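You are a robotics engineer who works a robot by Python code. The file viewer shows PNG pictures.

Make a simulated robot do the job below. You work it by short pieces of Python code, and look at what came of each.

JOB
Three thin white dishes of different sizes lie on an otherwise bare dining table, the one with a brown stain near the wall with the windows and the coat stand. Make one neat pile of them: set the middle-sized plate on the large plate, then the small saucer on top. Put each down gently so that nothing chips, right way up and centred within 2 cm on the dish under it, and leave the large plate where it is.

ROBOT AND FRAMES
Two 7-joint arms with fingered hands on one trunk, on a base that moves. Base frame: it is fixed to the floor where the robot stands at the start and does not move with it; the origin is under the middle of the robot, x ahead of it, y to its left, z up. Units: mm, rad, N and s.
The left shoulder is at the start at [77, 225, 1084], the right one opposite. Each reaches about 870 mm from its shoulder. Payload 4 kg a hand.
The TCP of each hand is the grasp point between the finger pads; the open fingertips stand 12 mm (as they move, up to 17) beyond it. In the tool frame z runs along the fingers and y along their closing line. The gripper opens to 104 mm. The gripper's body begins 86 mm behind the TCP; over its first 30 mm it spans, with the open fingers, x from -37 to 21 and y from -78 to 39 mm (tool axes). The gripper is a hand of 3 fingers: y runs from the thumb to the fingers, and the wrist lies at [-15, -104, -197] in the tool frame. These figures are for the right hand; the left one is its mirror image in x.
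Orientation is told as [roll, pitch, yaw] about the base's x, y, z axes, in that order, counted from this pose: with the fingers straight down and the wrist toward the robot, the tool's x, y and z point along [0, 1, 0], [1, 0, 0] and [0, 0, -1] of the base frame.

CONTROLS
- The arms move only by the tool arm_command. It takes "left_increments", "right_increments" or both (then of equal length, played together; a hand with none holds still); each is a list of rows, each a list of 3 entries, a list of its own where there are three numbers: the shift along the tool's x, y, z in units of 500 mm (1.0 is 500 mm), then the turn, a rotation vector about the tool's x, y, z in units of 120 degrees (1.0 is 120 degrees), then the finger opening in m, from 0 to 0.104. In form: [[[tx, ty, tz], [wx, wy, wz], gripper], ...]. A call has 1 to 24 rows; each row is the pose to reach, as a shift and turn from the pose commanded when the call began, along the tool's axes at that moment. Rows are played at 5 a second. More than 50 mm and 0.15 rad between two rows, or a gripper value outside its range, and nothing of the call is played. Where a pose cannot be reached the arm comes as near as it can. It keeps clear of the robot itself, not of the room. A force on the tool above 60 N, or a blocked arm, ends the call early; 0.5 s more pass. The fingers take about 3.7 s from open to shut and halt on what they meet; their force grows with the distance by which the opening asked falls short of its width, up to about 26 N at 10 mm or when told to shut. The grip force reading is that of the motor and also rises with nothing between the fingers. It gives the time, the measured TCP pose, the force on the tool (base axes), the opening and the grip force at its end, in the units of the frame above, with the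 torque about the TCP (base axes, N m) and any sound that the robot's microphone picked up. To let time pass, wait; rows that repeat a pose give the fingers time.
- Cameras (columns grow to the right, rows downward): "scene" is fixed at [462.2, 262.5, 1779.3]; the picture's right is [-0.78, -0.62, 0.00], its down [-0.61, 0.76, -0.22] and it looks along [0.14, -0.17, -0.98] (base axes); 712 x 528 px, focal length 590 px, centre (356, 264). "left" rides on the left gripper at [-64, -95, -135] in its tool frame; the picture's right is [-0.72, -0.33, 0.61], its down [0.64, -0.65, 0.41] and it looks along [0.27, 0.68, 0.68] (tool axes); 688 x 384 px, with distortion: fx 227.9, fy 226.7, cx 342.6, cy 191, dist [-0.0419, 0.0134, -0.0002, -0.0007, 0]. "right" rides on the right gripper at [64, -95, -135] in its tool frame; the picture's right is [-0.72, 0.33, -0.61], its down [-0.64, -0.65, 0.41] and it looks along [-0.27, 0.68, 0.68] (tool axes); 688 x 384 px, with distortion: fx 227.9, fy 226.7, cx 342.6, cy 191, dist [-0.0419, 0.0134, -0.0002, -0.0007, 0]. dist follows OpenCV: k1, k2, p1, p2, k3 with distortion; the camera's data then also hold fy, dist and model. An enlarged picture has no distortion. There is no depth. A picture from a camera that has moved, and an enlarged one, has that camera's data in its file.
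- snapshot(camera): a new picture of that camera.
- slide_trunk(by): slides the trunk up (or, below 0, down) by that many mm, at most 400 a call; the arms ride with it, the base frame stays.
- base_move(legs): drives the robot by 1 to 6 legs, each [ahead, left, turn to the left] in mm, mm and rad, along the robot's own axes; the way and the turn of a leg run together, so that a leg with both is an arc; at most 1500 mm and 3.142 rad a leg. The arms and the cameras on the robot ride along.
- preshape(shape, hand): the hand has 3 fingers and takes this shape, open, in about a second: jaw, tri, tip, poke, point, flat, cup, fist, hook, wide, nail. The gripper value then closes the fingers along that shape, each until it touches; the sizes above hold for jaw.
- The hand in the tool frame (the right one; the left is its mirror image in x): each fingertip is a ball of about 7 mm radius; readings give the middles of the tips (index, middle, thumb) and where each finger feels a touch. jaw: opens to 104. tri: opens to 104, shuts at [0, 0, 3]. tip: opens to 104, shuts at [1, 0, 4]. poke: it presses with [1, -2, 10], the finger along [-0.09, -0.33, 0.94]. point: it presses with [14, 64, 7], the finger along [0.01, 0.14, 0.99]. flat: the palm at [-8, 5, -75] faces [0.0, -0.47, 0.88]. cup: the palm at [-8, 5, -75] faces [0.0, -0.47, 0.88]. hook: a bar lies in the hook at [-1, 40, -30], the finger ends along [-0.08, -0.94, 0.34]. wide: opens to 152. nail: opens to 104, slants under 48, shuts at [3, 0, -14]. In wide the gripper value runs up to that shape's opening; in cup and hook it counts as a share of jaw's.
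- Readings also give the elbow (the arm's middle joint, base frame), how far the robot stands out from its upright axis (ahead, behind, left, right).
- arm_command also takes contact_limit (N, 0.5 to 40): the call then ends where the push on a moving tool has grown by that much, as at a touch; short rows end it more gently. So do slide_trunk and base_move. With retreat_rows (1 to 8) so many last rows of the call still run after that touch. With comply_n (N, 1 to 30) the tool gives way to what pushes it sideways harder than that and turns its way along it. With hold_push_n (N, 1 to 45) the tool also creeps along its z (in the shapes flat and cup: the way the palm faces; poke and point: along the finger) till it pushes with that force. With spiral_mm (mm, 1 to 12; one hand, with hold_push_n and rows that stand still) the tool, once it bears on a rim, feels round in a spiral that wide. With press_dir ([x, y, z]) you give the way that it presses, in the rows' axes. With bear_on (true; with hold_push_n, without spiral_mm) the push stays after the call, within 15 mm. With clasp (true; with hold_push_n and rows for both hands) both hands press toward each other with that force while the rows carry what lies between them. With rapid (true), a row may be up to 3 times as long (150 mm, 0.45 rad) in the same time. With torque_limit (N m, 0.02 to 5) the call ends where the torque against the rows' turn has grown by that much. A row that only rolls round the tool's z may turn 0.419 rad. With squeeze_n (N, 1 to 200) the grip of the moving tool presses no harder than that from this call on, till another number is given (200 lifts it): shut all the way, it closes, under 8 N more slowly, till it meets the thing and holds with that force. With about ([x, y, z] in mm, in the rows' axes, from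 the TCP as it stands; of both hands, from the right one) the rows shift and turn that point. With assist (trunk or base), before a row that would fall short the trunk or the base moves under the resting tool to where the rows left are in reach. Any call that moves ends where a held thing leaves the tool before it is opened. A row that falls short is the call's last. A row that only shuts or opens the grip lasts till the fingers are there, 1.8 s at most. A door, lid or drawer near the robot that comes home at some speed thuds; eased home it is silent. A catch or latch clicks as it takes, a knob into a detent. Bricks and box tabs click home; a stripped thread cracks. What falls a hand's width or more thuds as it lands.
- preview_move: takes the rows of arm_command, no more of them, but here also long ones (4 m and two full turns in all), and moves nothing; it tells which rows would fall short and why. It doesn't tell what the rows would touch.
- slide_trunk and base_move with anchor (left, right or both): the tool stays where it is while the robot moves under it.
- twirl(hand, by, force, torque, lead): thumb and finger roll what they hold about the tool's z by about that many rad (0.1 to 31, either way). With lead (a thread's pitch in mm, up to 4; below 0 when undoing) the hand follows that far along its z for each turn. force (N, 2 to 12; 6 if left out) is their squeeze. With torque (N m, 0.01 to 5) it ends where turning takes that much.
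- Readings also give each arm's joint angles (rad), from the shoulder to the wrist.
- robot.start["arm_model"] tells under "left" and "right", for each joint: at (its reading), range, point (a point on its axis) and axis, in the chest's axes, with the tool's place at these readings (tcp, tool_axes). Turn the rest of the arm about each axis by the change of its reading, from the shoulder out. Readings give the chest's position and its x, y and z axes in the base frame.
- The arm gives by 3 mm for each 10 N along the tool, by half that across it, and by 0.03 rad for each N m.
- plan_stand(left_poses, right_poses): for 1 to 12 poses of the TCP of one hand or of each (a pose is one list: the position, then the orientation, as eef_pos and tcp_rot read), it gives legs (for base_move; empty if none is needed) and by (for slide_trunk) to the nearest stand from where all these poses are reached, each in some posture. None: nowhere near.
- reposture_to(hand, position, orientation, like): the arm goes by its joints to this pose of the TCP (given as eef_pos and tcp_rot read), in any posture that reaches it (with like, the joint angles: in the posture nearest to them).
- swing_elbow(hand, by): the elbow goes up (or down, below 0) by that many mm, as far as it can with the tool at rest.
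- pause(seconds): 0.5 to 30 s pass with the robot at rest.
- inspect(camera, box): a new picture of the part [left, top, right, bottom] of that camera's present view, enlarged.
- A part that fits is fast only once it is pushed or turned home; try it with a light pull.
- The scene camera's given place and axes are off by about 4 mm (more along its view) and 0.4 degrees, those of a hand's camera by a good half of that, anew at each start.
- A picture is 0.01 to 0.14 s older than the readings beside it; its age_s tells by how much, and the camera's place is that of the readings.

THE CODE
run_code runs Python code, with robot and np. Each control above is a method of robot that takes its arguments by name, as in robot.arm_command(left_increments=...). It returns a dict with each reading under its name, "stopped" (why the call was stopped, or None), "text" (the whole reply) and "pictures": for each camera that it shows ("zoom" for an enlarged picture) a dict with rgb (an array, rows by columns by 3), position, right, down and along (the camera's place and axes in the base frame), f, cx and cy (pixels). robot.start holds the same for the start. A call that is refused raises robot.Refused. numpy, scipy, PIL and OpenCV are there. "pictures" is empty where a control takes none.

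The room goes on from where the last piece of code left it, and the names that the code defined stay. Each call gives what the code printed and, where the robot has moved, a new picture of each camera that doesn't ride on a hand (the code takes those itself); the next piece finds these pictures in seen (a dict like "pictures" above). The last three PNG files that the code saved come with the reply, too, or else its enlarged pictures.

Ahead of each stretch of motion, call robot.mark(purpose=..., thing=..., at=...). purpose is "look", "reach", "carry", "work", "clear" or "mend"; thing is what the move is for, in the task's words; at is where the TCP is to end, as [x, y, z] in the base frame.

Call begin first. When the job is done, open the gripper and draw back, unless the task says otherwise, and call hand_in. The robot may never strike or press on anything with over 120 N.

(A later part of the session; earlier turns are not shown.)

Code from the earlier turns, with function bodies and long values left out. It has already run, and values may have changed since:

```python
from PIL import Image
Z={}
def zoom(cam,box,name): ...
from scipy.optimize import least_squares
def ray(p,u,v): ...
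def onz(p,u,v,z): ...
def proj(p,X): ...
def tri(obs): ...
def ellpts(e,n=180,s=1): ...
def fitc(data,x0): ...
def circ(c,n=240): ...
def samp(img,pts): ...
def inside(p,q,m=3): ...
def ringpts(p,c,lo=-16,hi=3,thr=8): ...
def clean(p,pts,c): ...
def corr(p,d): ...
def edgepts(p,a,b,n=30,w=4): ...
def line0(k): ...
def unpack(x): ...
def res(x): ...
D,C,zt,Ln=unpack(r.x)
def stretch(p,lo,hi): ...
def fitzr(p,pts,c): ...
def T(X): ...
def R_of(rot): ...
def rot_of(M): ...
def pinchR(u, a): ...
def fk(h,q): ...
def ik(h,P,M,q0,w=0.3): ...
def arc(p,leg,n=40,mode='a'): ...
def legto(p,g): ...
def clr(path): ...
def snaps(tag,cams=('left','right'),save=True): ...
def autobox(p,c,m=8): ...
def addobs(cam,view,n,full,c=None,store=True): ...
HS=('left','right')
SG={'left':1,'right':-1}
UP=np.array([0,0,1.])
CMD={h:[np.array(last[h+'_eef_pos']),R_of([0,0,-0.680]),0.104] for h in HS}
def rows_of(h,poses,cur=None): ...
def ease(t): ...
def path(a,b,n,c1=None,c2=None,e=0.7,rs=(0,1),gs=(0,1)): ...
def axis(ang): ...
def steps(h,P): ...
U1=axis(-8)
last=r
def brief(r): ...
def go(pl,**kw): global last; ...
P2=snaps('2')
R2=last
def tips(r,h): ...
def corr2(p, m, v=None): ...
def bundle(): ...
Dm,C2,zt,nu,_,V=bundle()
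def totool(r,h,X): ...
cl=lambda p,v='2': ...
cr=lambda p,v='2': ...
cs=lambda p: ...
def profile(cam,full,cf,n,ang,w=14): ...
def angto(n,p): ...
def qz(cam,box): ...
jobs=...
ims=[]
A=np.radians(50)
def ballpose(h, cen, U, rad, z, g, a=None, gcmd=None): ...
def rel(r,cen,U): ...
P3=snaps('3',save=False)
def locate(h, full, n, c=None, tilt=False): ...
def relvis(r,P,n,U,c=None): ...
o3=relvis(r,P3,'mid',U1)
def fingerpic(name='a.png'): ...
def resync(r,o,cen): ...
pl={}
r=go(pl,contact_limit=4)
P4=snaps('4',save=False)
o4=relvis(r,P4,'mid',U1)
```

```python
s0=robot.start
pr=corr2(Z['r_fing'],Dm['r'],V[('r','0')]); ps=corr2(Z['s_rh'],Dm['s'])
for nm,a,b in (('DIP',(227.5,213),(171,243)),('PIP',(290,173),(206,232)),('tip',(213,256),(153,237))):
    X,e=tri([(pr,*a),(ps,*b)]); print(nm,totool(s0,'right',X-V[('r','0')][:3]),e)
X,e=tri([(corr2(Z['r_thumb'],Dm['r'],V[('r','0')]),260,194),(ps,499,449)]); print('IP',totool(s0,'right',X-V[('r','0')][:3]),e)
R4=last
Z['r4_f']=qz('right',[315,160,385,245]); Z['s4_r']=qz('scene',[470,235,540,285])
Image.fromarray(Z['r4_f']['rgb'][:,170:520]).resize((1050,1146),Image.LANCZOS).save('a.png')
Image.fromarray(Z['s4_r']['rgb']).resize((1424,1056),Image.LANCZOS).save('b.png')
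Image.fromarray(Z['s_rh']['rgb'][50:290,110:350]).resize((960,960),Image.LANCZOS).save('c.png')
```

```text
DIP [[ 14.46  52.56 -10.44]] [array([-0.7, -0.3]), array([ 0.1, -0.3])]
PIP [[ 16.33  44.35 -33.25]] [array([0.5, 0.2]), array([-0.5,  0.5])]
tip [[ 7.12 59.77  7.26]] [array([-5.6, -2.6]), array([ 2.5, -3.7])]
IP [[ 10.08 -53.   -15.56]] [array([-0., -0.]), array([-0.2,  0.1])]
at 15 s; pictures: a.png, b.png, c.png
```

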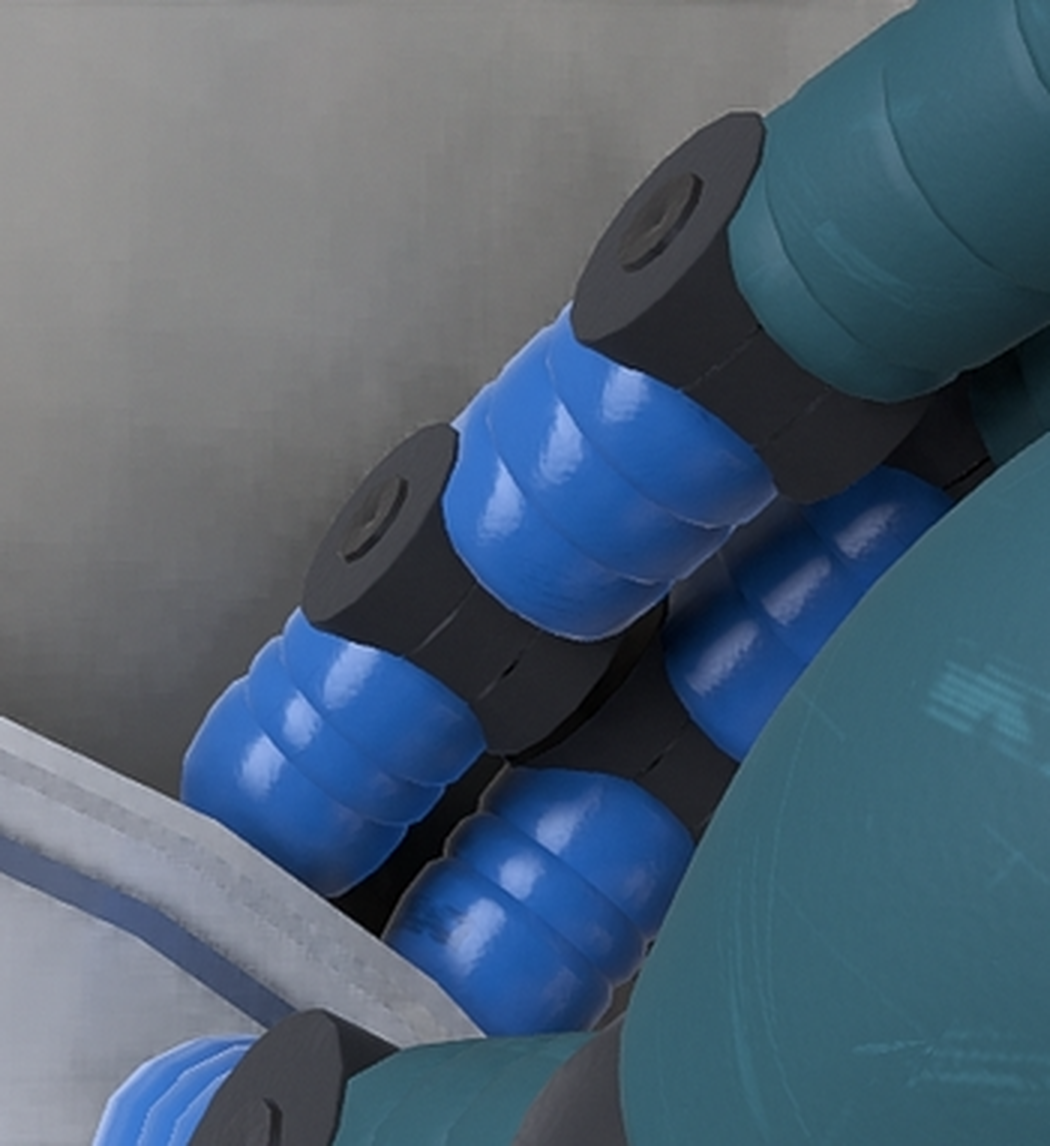

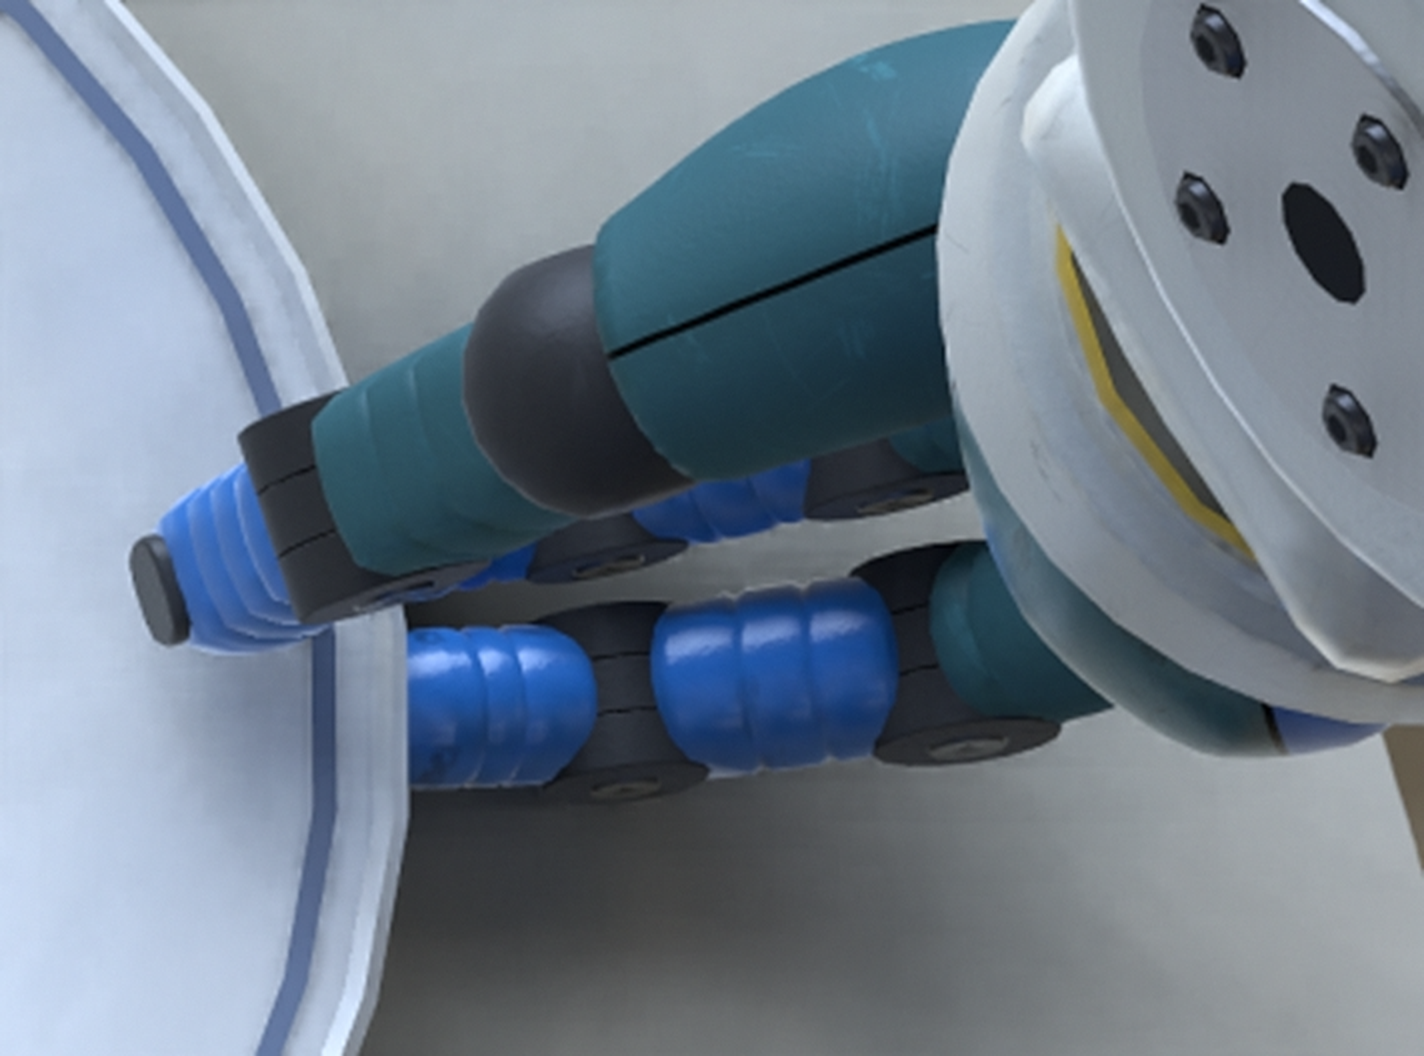

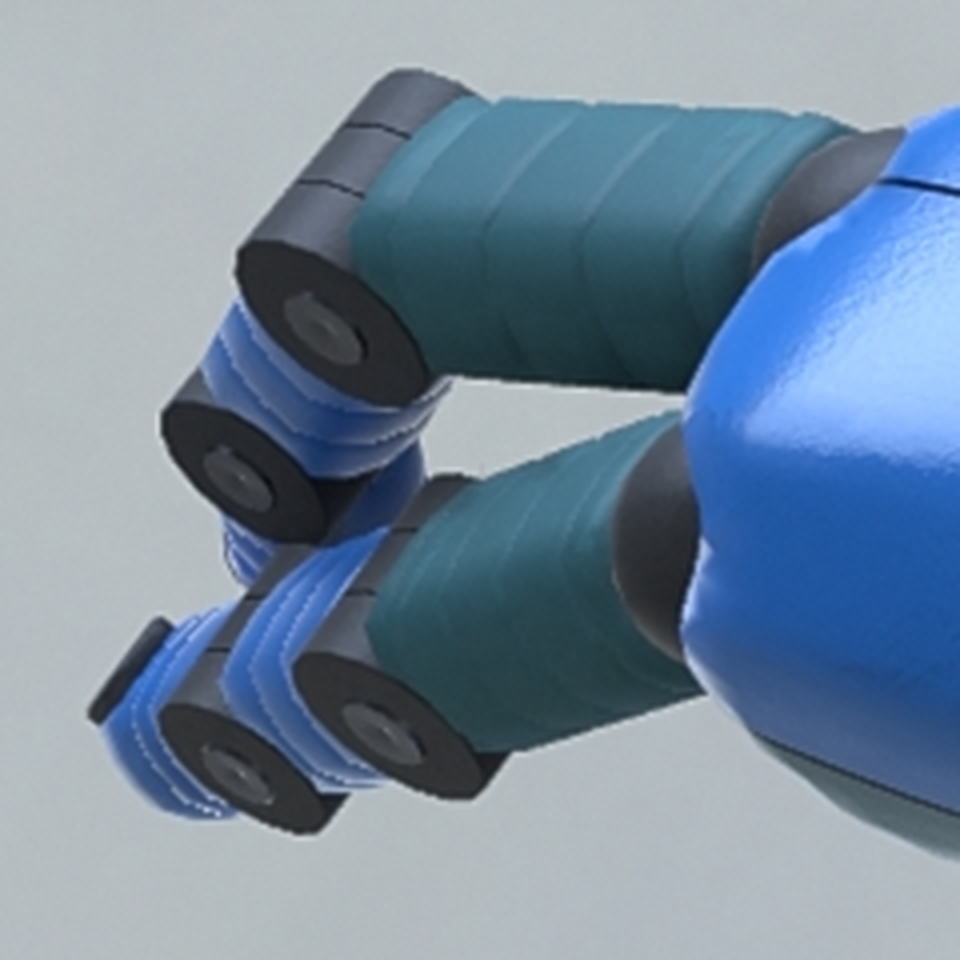

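```python
resync(R4,o4,C['mid'])
def shifted(h,d,g=None,base=None):
    b=base or CMD[h]; return [b[0]+np.array(d,float),b[1],b[2] if g is None else g]
dl=-3.0*U1-0.6*UP; dr=0.7*UP
pl={'left':[shifted('left',dl*.5),shifted('left',dl),shifted('left',dl,0.0)],'right':[shifted('right',dr*.5),shifted('right',dr),shifted('right',dr,0.0)]}
r=go(pl,squeeze_n=12); rel(r,C['mid'],U1)
P5=snaps('5',save=False); o5=relvis(r,P5,'mid',U1); fingerpic()
```

```text
t 16.7 stopped None
left [555.4  57.  771.5] err [-0.28 -2.18  1.82] rot [-0.56 -0.52  0.64] F [0.3, 1.9, 0.1] T [-0.03, -0.05, -0.01] gap 1.2 11.7 [[-6.2, 4.8, 3.4], [10.5, 9.6, 5.4], [0.3, -5.3, 1.9]]
right [420.4 -67.5 769.4] err [ 0.54 -2.48 -0.37] rot [ 5.97  1.47 -0.5 ] F [-0.5, -1.4, 0.4] T [0.07, -0.02, -0.02] gap 0.6 12.3 [[7.1, 9.0, 3.9], [-11.2, 8.0, 4.0], [0.1, -6.8, 3.0]]
left_touch: [[-5.0, 0.8, 5.8], [12.7, 4.9, 3.3], [0.0, -1.1, 4.6]]
left_joint angles: [0.881, 0.058, -1.065, 1.306, 0.817, -1.574, 2.656]
left_elbow: [661.9, 413.4, 996.9]
right_touch: [[7.1, 5.4, -0.8], [-11.2, 1.8, 3.6], [0.2, -2.2, 6.4]]
right_joint angles: [0.014, 0.775, -0.075, 1.836, 0.833, -1.702, 1.962]
right_elbow: [92.9, 69.3, 963.4]
left joints allow a turn about the tool's z of: [6.283, -0.873]
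right joints allow a turn about the tool's z of: [1.396, -4.363]
chest position: [295.1, 477.9, 1191.6]
left tips (radial, ahead, z) [[92.1, 10.6, 765.8], [94.5, -6.1, 761.2], [85.3, 4.1, 773.4]]
right tips (radial, ahead, z) [[97.4, 10.5, 760.6], [96.6, -7.8, 761.2], [85.9, 3.5, 771.5]]
left mid [485.51  -4.43 765.77] 110 0.18 tips from bead (out, ahead, up) [[1.7, 8.9, 0.0], [4.1, -7.8, -4.6], [-5.1, 2.4, 7.7]]
right mid [484.81  -2.31 765.88] 105 0.11 tips from bead (out, ahead, up) [[3.1, 10.8, -5.3], [2.3, -7.5, -4.6], [-8.4, 3.9, 5.6]]
at 17 s; pictures: scene, a.png
```

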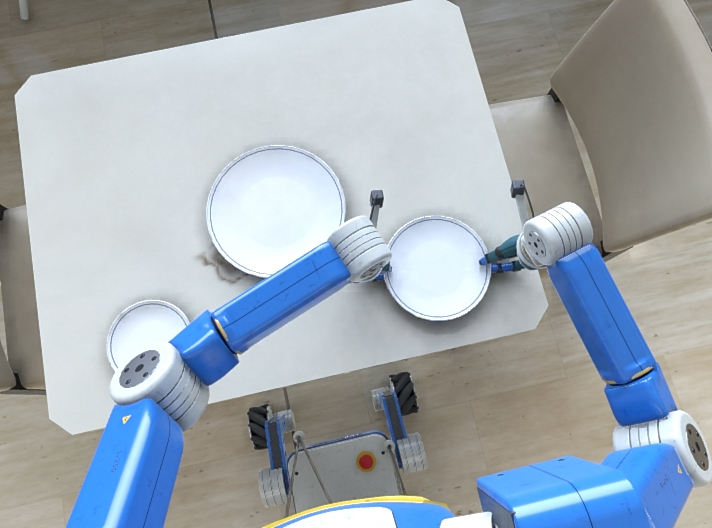

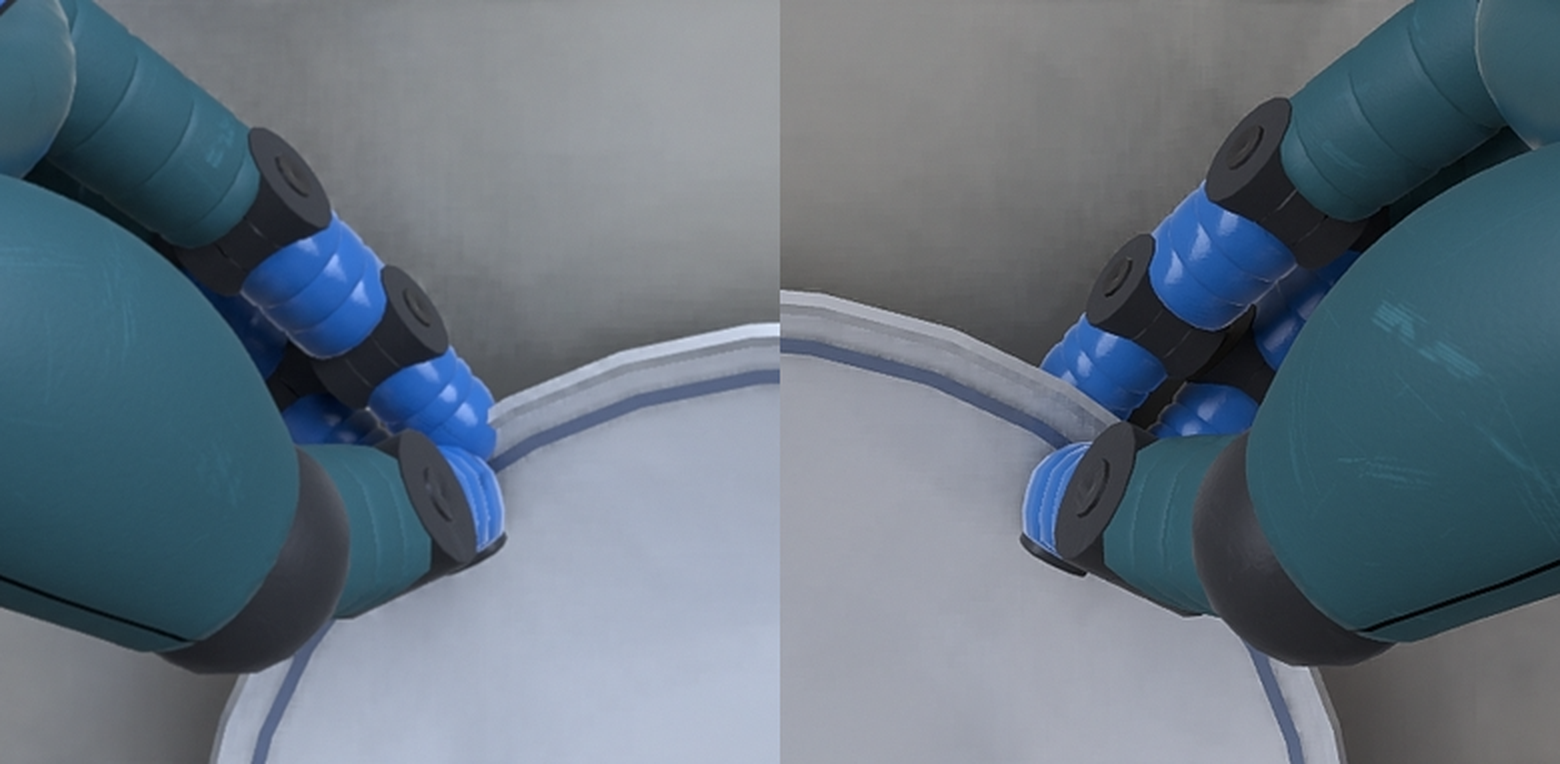

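```python
GR={h:[x.copy() if hasattr(x,'copy') else x for x in CMD[h]] for h in HS}
cen_grasp=(o5['left']+o5['right'])/2
dxy=np.r_[C['big'][:2]-cen_grasp[:2],0]
robot.mark(purpose='carry',thing='middle-sized plate',at=(GR['right'][0]+dxy+UP*12).round(0).tolist())
pl={h:[shifted(h,UP*z-SG[h]*U1*0.5*min(1,z/3)) for z in (1,3,6,10)] for h in HS}
r=go(pl)
def locate6(h,full,n,c):
    c=np.array(c,float); p=corr2(qz(h,autobox(full,c)),Dm[h[0]]); pts=ringpts(p,c,-9,9)
    d=ray(p,pts[:,0],pts[:,1])
    def f(x,d):
        nn=np.array([-x[3],-x[4],1]); t=((x[:3]-p['position'])@nn)/(d@nn); W=p['position']+t[:,None]*d
        return np.linalg.norm(W-x[:3],axis=1)-C[n][3]
    x=np.r_[c[:3],0,0]
    for th_ in (2.5,1.0,0.5):
        s=least_squares(f,x,loss='cauchy',f_scale=th_/2,args=(d,),x_scale=[1,1,1,.01,.01]); x=s.x; d=d[np.abs(s.fun)<th_]
    return x,len(d),np.std(f(x,d))
def relvis6(r,n,U,c):
    P=snaps('x',save=False); o={}
    for h in HS:
        x,k,sd=locate6(h,P[h],n,np.r_[c[:3],C[n][3]]); d=tips(r,h)-x[:3]; u=SG[h]*U; t=np.cross(U,UP); o[h]=x[:3]
        print(h,n,x[:3],'slope deg (left, ahead)',np.degrees([x[3:]@U[:2],x[3:]@t[:2]]),k,round(sd,2),'tips from bead',np.stack([d@u-C[n][3]-5.1,d@t,d[:,2]-d[:,:2]@x[3:]],1).round(1).tolist())
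    return o
o6=relvis6(r,'mid',U1,cen_grasp+UP*9); fingerpic()
```

```text
t 18.0 stopped None
left [556.3  57.4 780.5] err [ 0.98 -1.44  0.82] rot [-0.56 -0.52  0.64] F [1.4, 1.5, -1.9] T [-0.02, -0.02, -0.04] gap 1.6 12.5 [[-6.2, 4.8, 3.4], [9.9, 9.2, 4.8], [0.3, -5.3, 1.9]]
right [420.8 -66.4 778.1] err [ 0.57 -1.72 -1.67] rot [6.53 1.99 0.14] F [-1.9, -1.6, -0.5] T [0.1, -0.03, -0.02] gap 0.5 11.9 [[7.1, 9.0, 3.9], [-11.4, 6.7, 2.5], [0.1, -6.8, 3.0]]
left_touch: [[-5.8, 0.7, 5.9], [10.5, 4.8, 3.8], [-1.0, -0.1, 5.1]]
left_joint angles: [0.888, 0.063, -1.054, 1.328, 0.822, -1.599, 2.663]
left_elbow: [664.7, 410.6, 998.2]
right_touch: [[6.5, 4.8, -0.3], [-10.0, 2.0, 3.6], [0.4, -2.8, 6.2]]
right_joint angles: [0.016, 0.78, -0.065, 1.859, 0.843, -1.726, 1.972]
right_elbow: [91.3, 70.1, 964.5]
left joints allow a turn about the tool's z of: [6.283, -0.873]
right joints allow a turn about the tool's z of: [1.222, -4.363]
chest position: [295.2, 477.7, 1191.6]
left mid [485.78  -3.72 774.54] slope deg (left, ahead) [-0.34 -1.03] 108 0.11 tips from bead [[2.0, 9.6, 1.0], [4.4, -6.5, -3.2], [-4.8, 3.1, 8.5]]
right mid [485.71  -2.39 775.04] slope deg (left, ahead) [-0.31 -1.  ] 104 0.1 tips from bead [[2.7, 9.6, -6.1], [1.9, -8.9, -3.8], [-8.8, 2.7, 4.7]]
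at 18 s; pictures: scene, a.png
```

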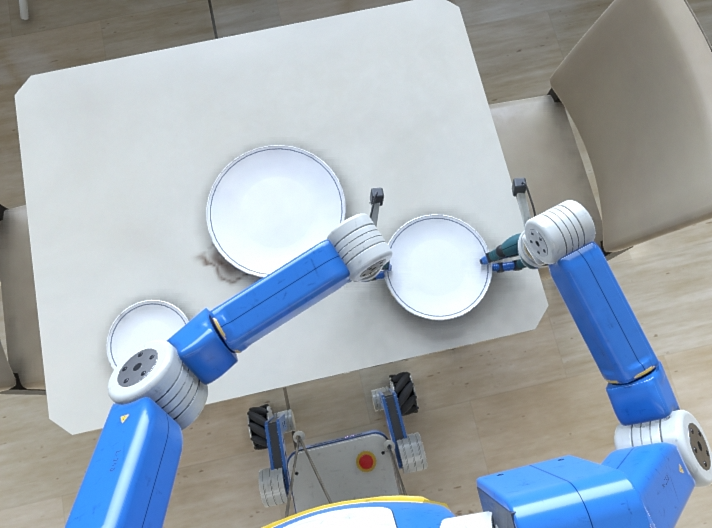

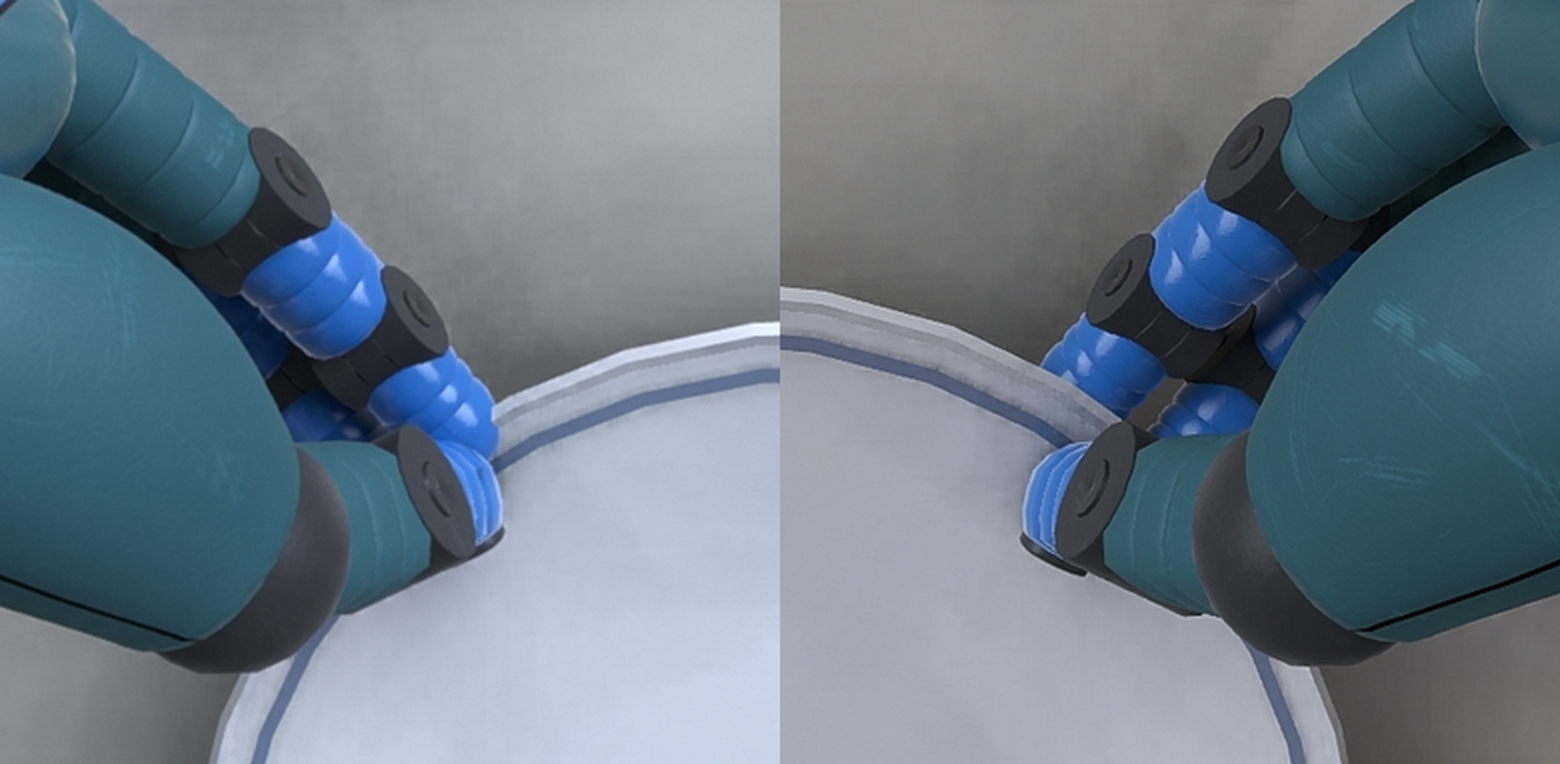

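```python
cen=(o6['left']+o6['right'])/2
tgt=np.r_[C['big'][:2],787]
def carry_path(cen,tgt,zc,n=22):
    o=[]
    for i in range(1,n+1):
        u=i/n; s=ease(np.clip((u-0.08)/0.84,0,1))
        z=cen[2]+(zc-cen[2])*ease(np.clip(u/0.28,0,1))+(tgt[2]-zc)*ease(np.clip((u-0.74)/0.26,0,1))
        o.append(np.r_[(tgt-cen)[:2]*s,z-cen[2]])
    return o
cp_=carry_path(cen,tgt,806); print(np.array([[np.hypot(*d[:2]),d[2]+cen[2]] for d in cp_]).round(0).tolist())
pl={h:[shifted(h,d-SG[h]*U1*1.5*min(1,(i+1)/2)) for i,d in enumerate(cp_)] for h in HS}
pv=robot.preview_move(left_increments=rows_of('left',pl['left']),right_increments=rows_of('right',pl['right']))['text']; print(pv)
assert pv.startswith('every row')
r=go(pl)
o7=relvis6(r,'mid',U1,tgt); fingerpic(); P7=snaps('7')
```

```text
[[0.0, 777.0], [0.0, 783.0], [4.0, 790.0], [12.0, 797.0], [25.0, 803.0], [41.0, 806.0], [59.0, 806.0], [80.0, 806.0], [103.0, 806.0], [127.0, 806.0], [151.0, 806.0], [176.0, 806.0], [200.0, 806.0], [223.0, 806.0], [244.0, 806.0], [262.0, 806.0], [278.0, 805.0], [291.0, 802.0], [299.0, 797.0], [303.0, 792.0], [303.0, 789.0], [303.0, 787.0]]
every row is in reach
left fingertips at the last pose, as now bent (base frame): [[847.0, 149.0, 787.0], [837.0, 161.0, 783.0], [838.0, 148.0, 794.0]]
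right fingertips at the last pose, as now bent (base frame): [[712.0, 22.0, 783.0], [699.0, 35.0, 784.0], [715.0, 35.0, 793.0]]
t 22.8 stopped None
left [844.4 153.9 791.9] err [2.63 1.04 0.01] rot [-0.56 -0.52  0.64] F [2.3, 3.0, -2.4] T [-0.04, -0.03, -0.02] gap 2.1 12.1 [[-6.2, 4.8, 3.4], [11.0, 8.3, 4.1], [0.4, -4.9, 1.8]]
right [708.6  27.8 791.1] err [-0.28 -3.58 -0.88] rot [ 5.17  3.45 -0.87] F [-2.8, -3.2, -1.7] T [0.06, -0.03, -0.03] gap 0.9 11.4 [[5.9, 7.5, 4.7], [-11.4, 6.7, 2.5], [-0.3, -6.5, 1.9]]
left_touch: [[-5.6, 0.6, 5.9], [11.9, 3.4, 4.6], [0.3, 0.1, 4.7]]
left_joint angles: [0.909, 0.475, -0.827, 1.122, 1.005, -1.513, 2.066]
left_elbow: [762.6, 500.2, 1039.1]
right_touch: [[7.7, 4.8, -0.3], [-9.6, 2.7, 2.3], [-0.7, -3.1, 5.1]]
right_joint angles: [0.693, 0.368, -0.527, 1.33, 0.7, -1.71, 2.307]
right_elbow: [345.1, 55.8, 982.6]
left joints allow a turn about the tool's z of: [1.571, -0.524]
right joints allow a turn about the tool's z of: [1.222, -3.665]
chest position: [298.1, 478.9, 1193.0]
left mid [774.51  92.47 787.83] slope deg (left, ahead) [-0.91 -3.32] 106 0.11 tips from bead [[1.7, 8.9, 0.4], [3.9, -8.3, -3.3], [-4.7, 2.3, 7.4]]
right mid [773.1   92.32 789.05] slope deg (left, ahead) [-0.83 -3.28] 104 0.09 tips from bead [[1.1, 9.1, -7.2], [1.9, -8.2, -6.0], [-7.8, 2.9, 3.7]]
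at 23 s; pictures: scene, a.png, left_7.png, right_7.png
```

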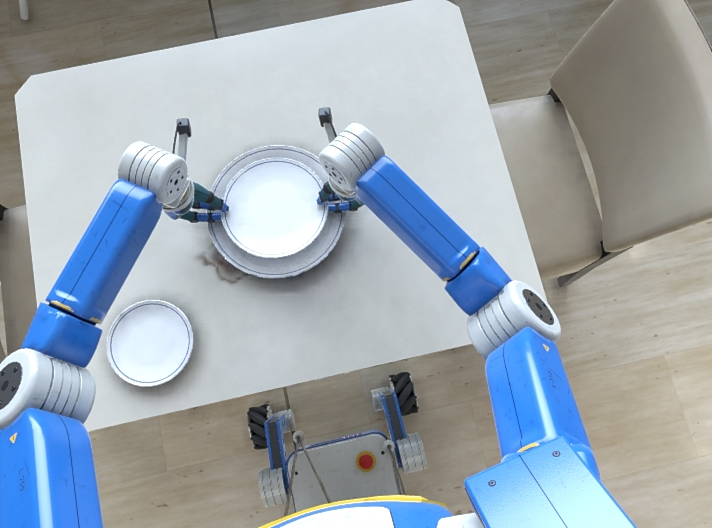

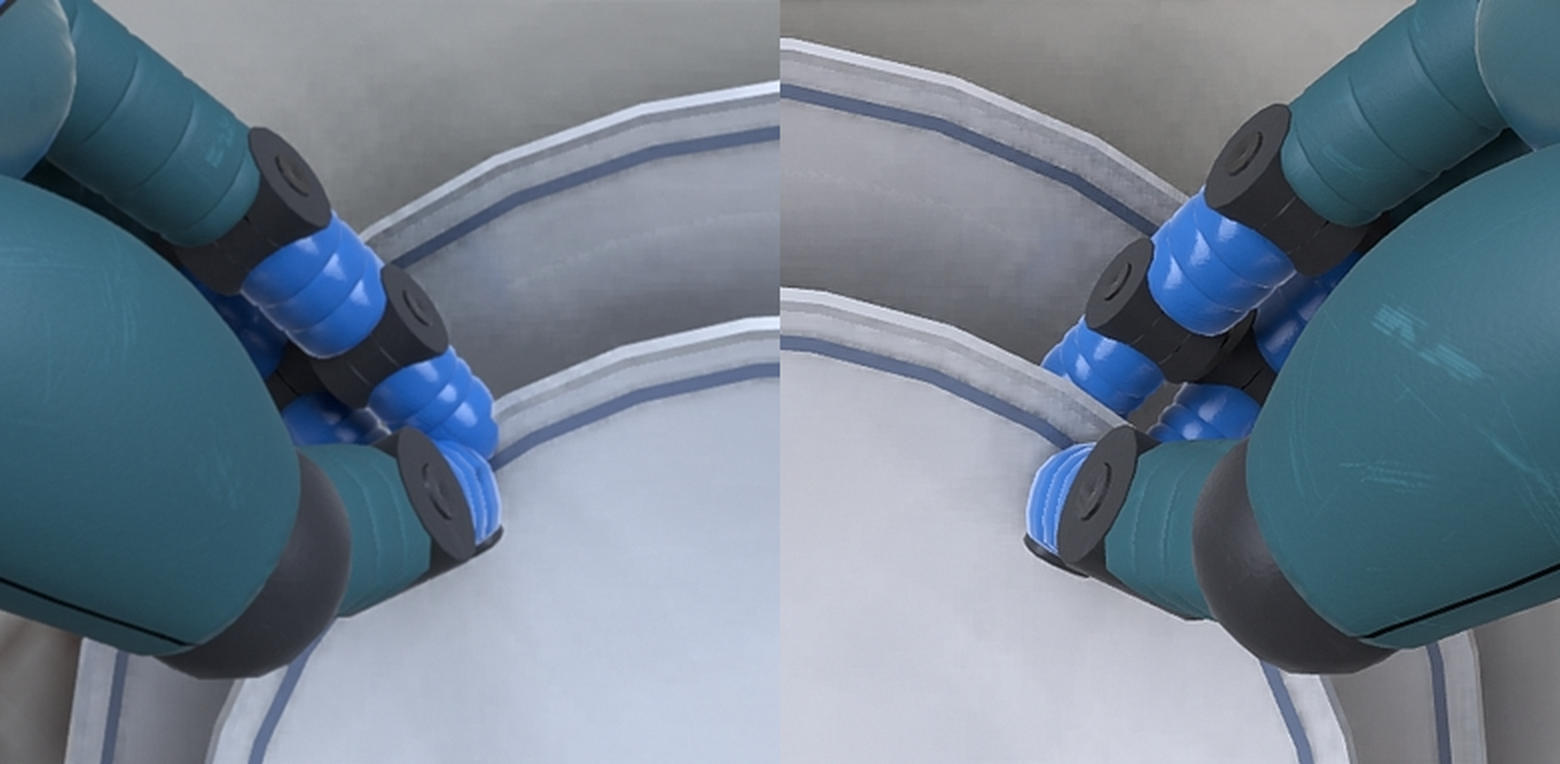

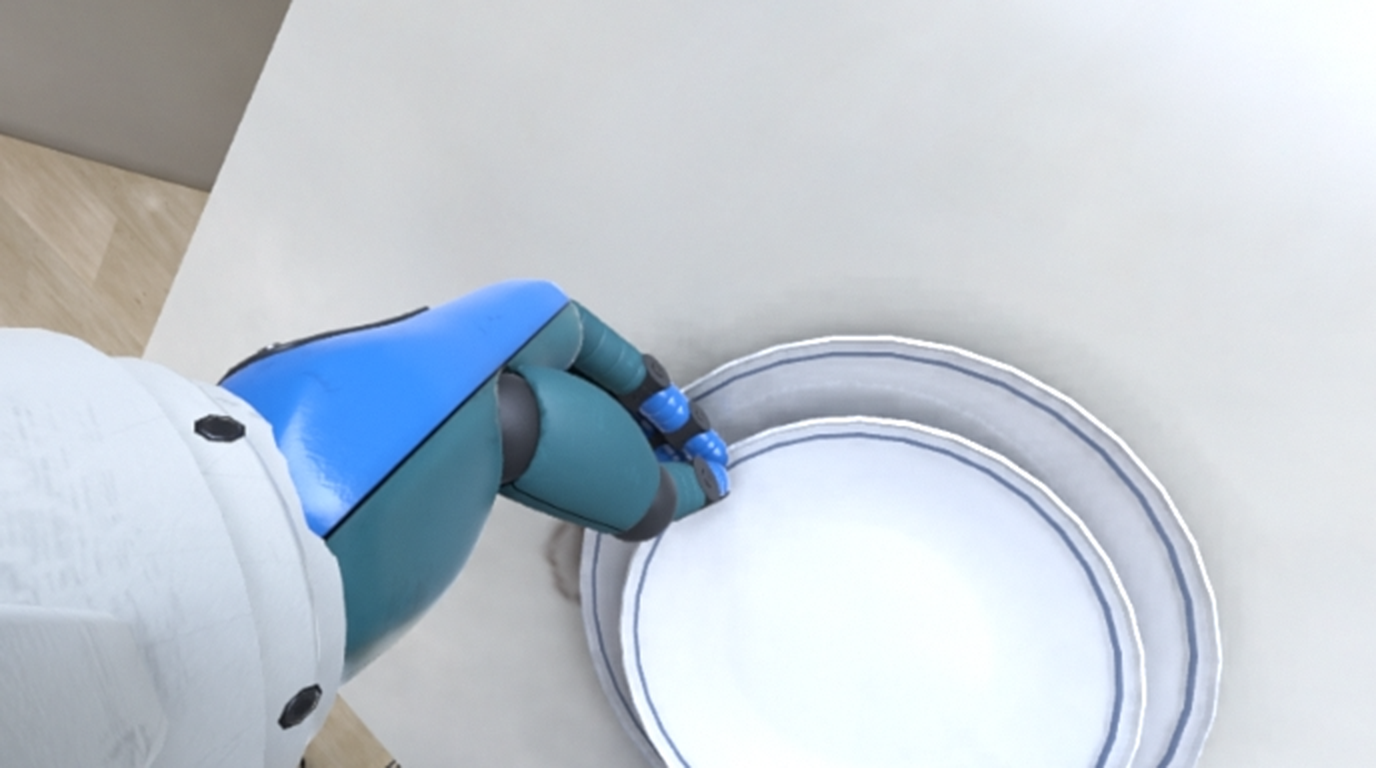

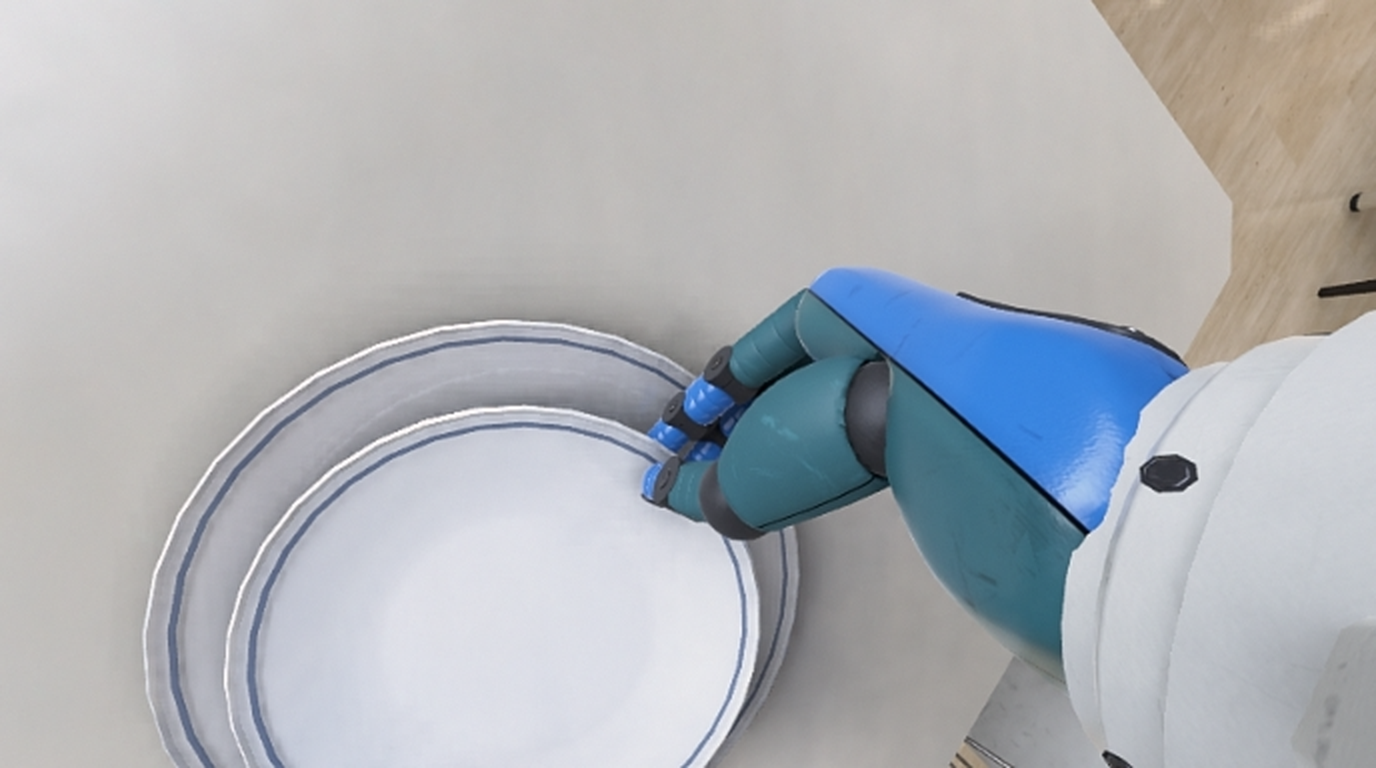

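```python
def ball_of(h,by): return CMD[h][0]+CMD[h][1]@np.array([2.6*SG[h],by,4.0])
def pose_from_ball(h,U,ball,adeg,by,g):
    M=pinchR(SG[h]*U,np.radians(adeg)); return [ball-M@np.array([2.6*SG[h],by,4.0]),M,g/1000]
B0={h:ball_of(h,6.5) for h in HS}
seq=[(-1.5,.5,50,0),(-3,1,51,0),(-4,1.2,52,4.5),(-5,1.2,54,8),(-6,1.2,56,11.5),(-7,1.1,58,15),(-8,1.0,60,18.5),(-9,.8,62,18.5),(-10,.5,64,18.5)]
pl={h:[pose_from_ball(h,U1,B0[h]+UP*dz-SG[h]*U1*pre,a,6.5 if g==0 else 7+g/2,g) for dz,pre,a,g in seq] for h in HS}
pv=robot.preview_move(left_increments=rows_of('left',pl['left']),right_increments=rows_of('right',pl['right']))['text']; print(pv)
assert pv.startswith('every row')
r=go(pl); rel(r,C['big'],U1)
o8=relvis6(r,'mid',U1,np.r_[C['big'][:2],777]); fingerpic()
```

```text
every row is in reach
left fingertips at the last pose, as now bent (base frame): [[840.0, 142.0, 781.0], [831.0, 157.0, 778.0], [830.0, 141.0, 787.0]]
right fingertips at the last pose, as now bent (base frame): [[718.0, 29.0, 776.0], [706.0, 42.0, 779.0], [723.0, 42.0, 786.0]]
t 25.1 stopped None
left [835.5 144.8 786.6] err [ 1.72 -0.6   1.22] rot [-0.09 -2.53  3.56] F [0.5, 1.3, 0.5] T [0.08, -0.01, -0.01] gap 17.4 0.2 [[-5.1, 16.3, 3.3], [11.2, 15.8, 4.1], [-0.4, -17.4, 2.1]]
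right [718.3  38.1 785.2] err [ 1.42 -0.72 -0.26] rot [ 2.1   3.02 -0.97] F [0.5, 0.1, 1.5] T [0.0, 0.05, -0.01] gap 18.3 0.0 [[6.3, 17.0, 4.0], [-11.0, 16.7, 4.0], [-0.9, -17.1, 2.3]]
left_touch: [-, [11.4, 10.7, 6.4], -]
left_joint angles: [0.998, 0.396, -0.974, 1.093, 0.878, -1.604, 2.208]
left_elbow: [752.2, 464.1, 1053.3]
right_touch: [[8.5, 19.1, -9.3], [-11.1, 35.5, 0.2], -]
right_joint angles: [0.824, 0.293, -0.681, 1.197, 0.606, -1.815, 2.396]
right_elbow: [392.9, 67.2, 1001.0]
left joints allow a turn about the tool's z of: [1.745, -0.524]
right joints allow a turn about the tool's z of: [1.047, -3.84]
chest position: [297.8, 479.9, 1192.7]
left tips (radial, ahead, z) [[94.8, 8.9, 776.5], [93.9, -7.4, 776.0], [64.9, 4.2, 792.3]]
right tips (radial, ahead, z) [[90.5, 8.2, 774.1], [90.2, -9.1, 774.3], [60.6, 1.1, 790.6]]
left mid [769.74  88.87 779.62] slope deg (left, ahead) [-3.8  -0.25] 87 0.1 tips from bead [[6.7, 9.0, 3.5], [5.8, -7.3, 2.9], [-23.1, 4.4, 17.3]]
right mid [767.52  90.67 780.19] slope deg (left, ahead) [-4.09 -0.13] 81 0.1 tips from bead [[-7.4, 11.1, -12.1], [-7.7, -6.2, -12.0], [-37.3, 4.0, 6.5]]
at 25 s; pictures: scene, a.png
```

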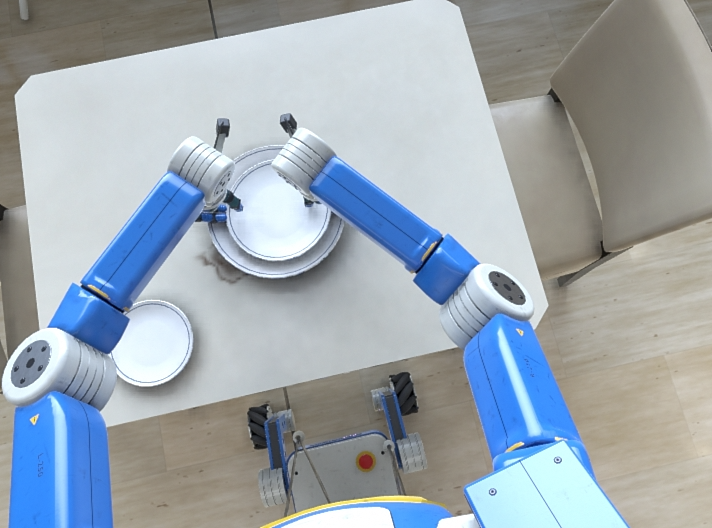

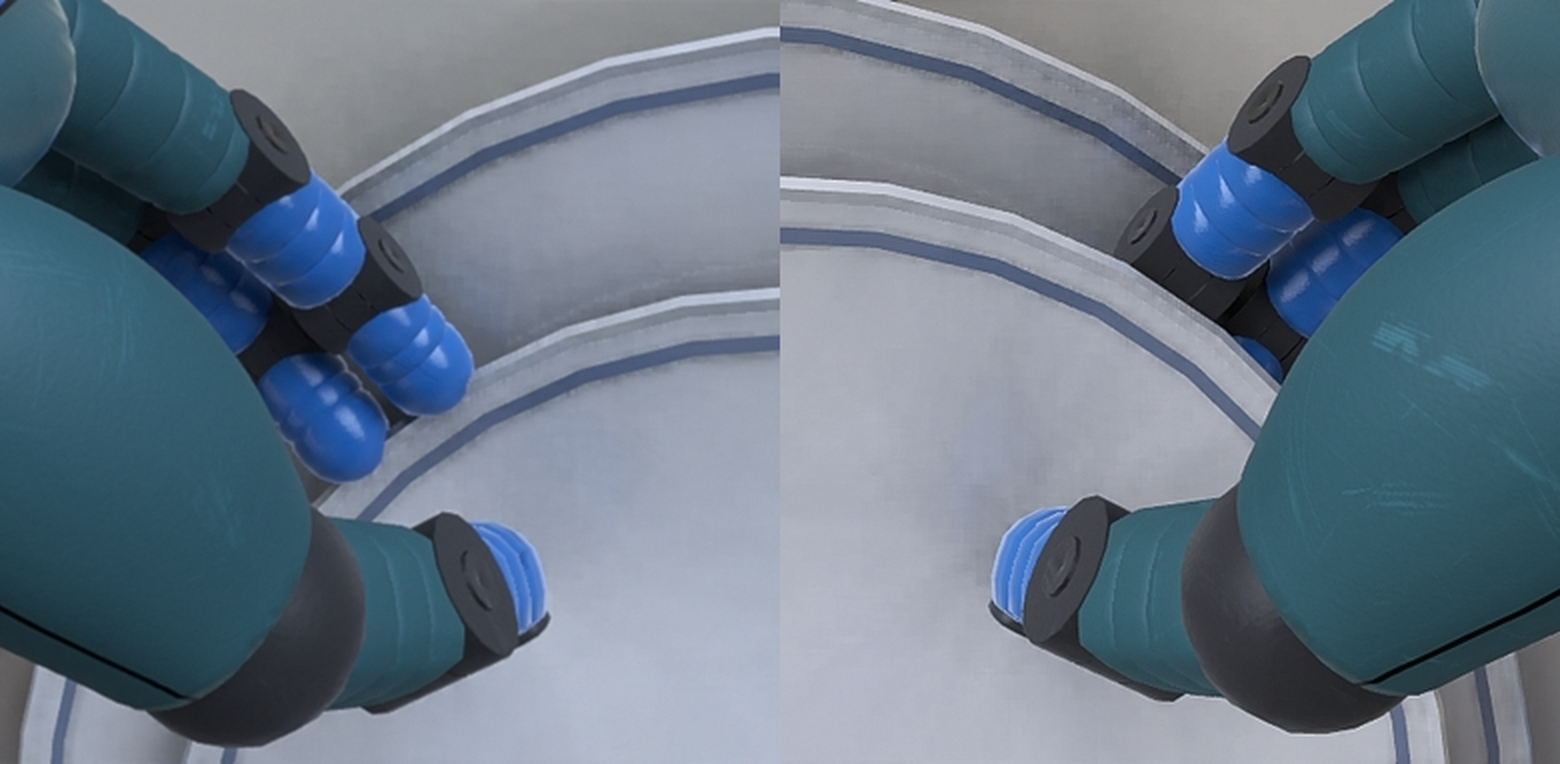

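```python
B1={h:ball_of(h,7+18.5/2) for h in HS}
outs=[1.2,2.8,4.4,6,7.5,9,10.3,11.4,12.3,13.1,13.9,14.7,15.6,16.6]
ups=[.6,.9,1,1.1,1.1,1.1,1.1,1.2,1.3,1.5,1.7,1.9,2.2,2.5]
pl={'left':[],'right':[]}
for i,(o_,u_) in enumerate(zip(outs,ups)):
    g=18.5+3.2*min(i+1,7); a=64+2*min(1,(i+1)/7)
    pl['right'].append(pose_from_ball('right',U1,B1['right']-U1*o_+UP*u_,a,7+g/2,g))
    f=(i+1)/len(outs)
    pl['left'].append(pose_from_ball('left',U1,B1['left']+U1*5*f+UP*3*f,64,7+18.5/2,18.5))
robot.mark(purpose='carry',thing='middle-sized plate',at=pl['right'][-1][0].round(0).tolist())
pv=robot.preview_move(left_increments=rows_of('left',pl['left']),right_increments=rows_of('right',pl['right']))['text']; print(pv)
assert pv.startswith('every row')
r=go(pl); rel(r,C['big'],U1)
o9=relvis6(r,'mid',U1,np.r_[769,89,776]); fingerpic()
```

```text
every row is in reach
left fingertips at the last pose, as now bent (base frame): [[850.0, 153.0, 778.0], [839.0, 164.0, 778.0], [825.0, 136.0, 793.0]]
right fingertips at the last pose, as now bent (base frame): [[707.0, 19.0, 780.0], [696.0, 32.0, 781.0], [725.0, 44.0, 795.0]]
t 29.3 stopped None
left [838.7 146.9 787.5] err [ 1.26 -1.91 -0.88] rot [-4.19  1.86  0.57] F [0.2, 0.4, 0.8] T [0.02, 0.0, 0.0] gap 17.1 0.1 [[-5.1, 16.3, 3.3], [11.2, 15.8, 4.1], [-0.4, -17.4, 2.1]]
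right [713.8  32.9 790.7] err [ 1.31 -1.83 -1.36] rot [ 2.74  5.11 -0.28] F [1.3, 0.0, 2.0] T [-0.04, 0.06, -0.01] gap 40.3 0.0 [[5.9, 28.3, 3.5], [-11.0, 27.7, 4.0], [-0.5, -28.0, 3.5]]
left_joint angles: [0.997, 0.408, -0.969, 1.107, 0.88, -1.609, 2.206]
left_elbow: [755.0, 469.2, 1052.7]
right_touch: [-, [-12.1, 33.9, 9.1], -]
right_joint angles: [0.834, 0.298, -0.688, 1.204, 0.595, -1.85, 2.4]
right_elbow: [392.9, 66.6, 1005.0]
left joints allow a turn about the tool's z of: [1.745, -0.524]
right joints allow a turn about the tool's z of: [1.047, -4.014]
chest position: [297.8, 479.8, 1192.7]
left tips (radial, ahead, z) [[98.4, 9.5, 777.3], [97.6, -6.8, 776.8], [68.8, 4.8, 793.3]]
right tips (radial, ahead, z) [[108.3, 8.5, 776.0], [107.5, -8.4, 775.9], [56.8, 2.2, 798.8]]
left mid [770.07  88.93 775.9 ] slope deg (left, ahead) [ 0.01 -0.02] 90 0.1 tips from bead [[10.1, 9.5, 1.4], [9.3, -6.8, 0.9], [-19.6, 4.8, 17.4]]
right mid [769.08  88.34 776.59] slope deg (left, ahead) [-0.03 -0.02] 94 0.11 tips from bead [[9.9, 8.7, -0.6], [9.1, -8.2, -0.8], [-41.6, 2.4, 22.2]]
at 29 s; pictures: scene, a.png
```

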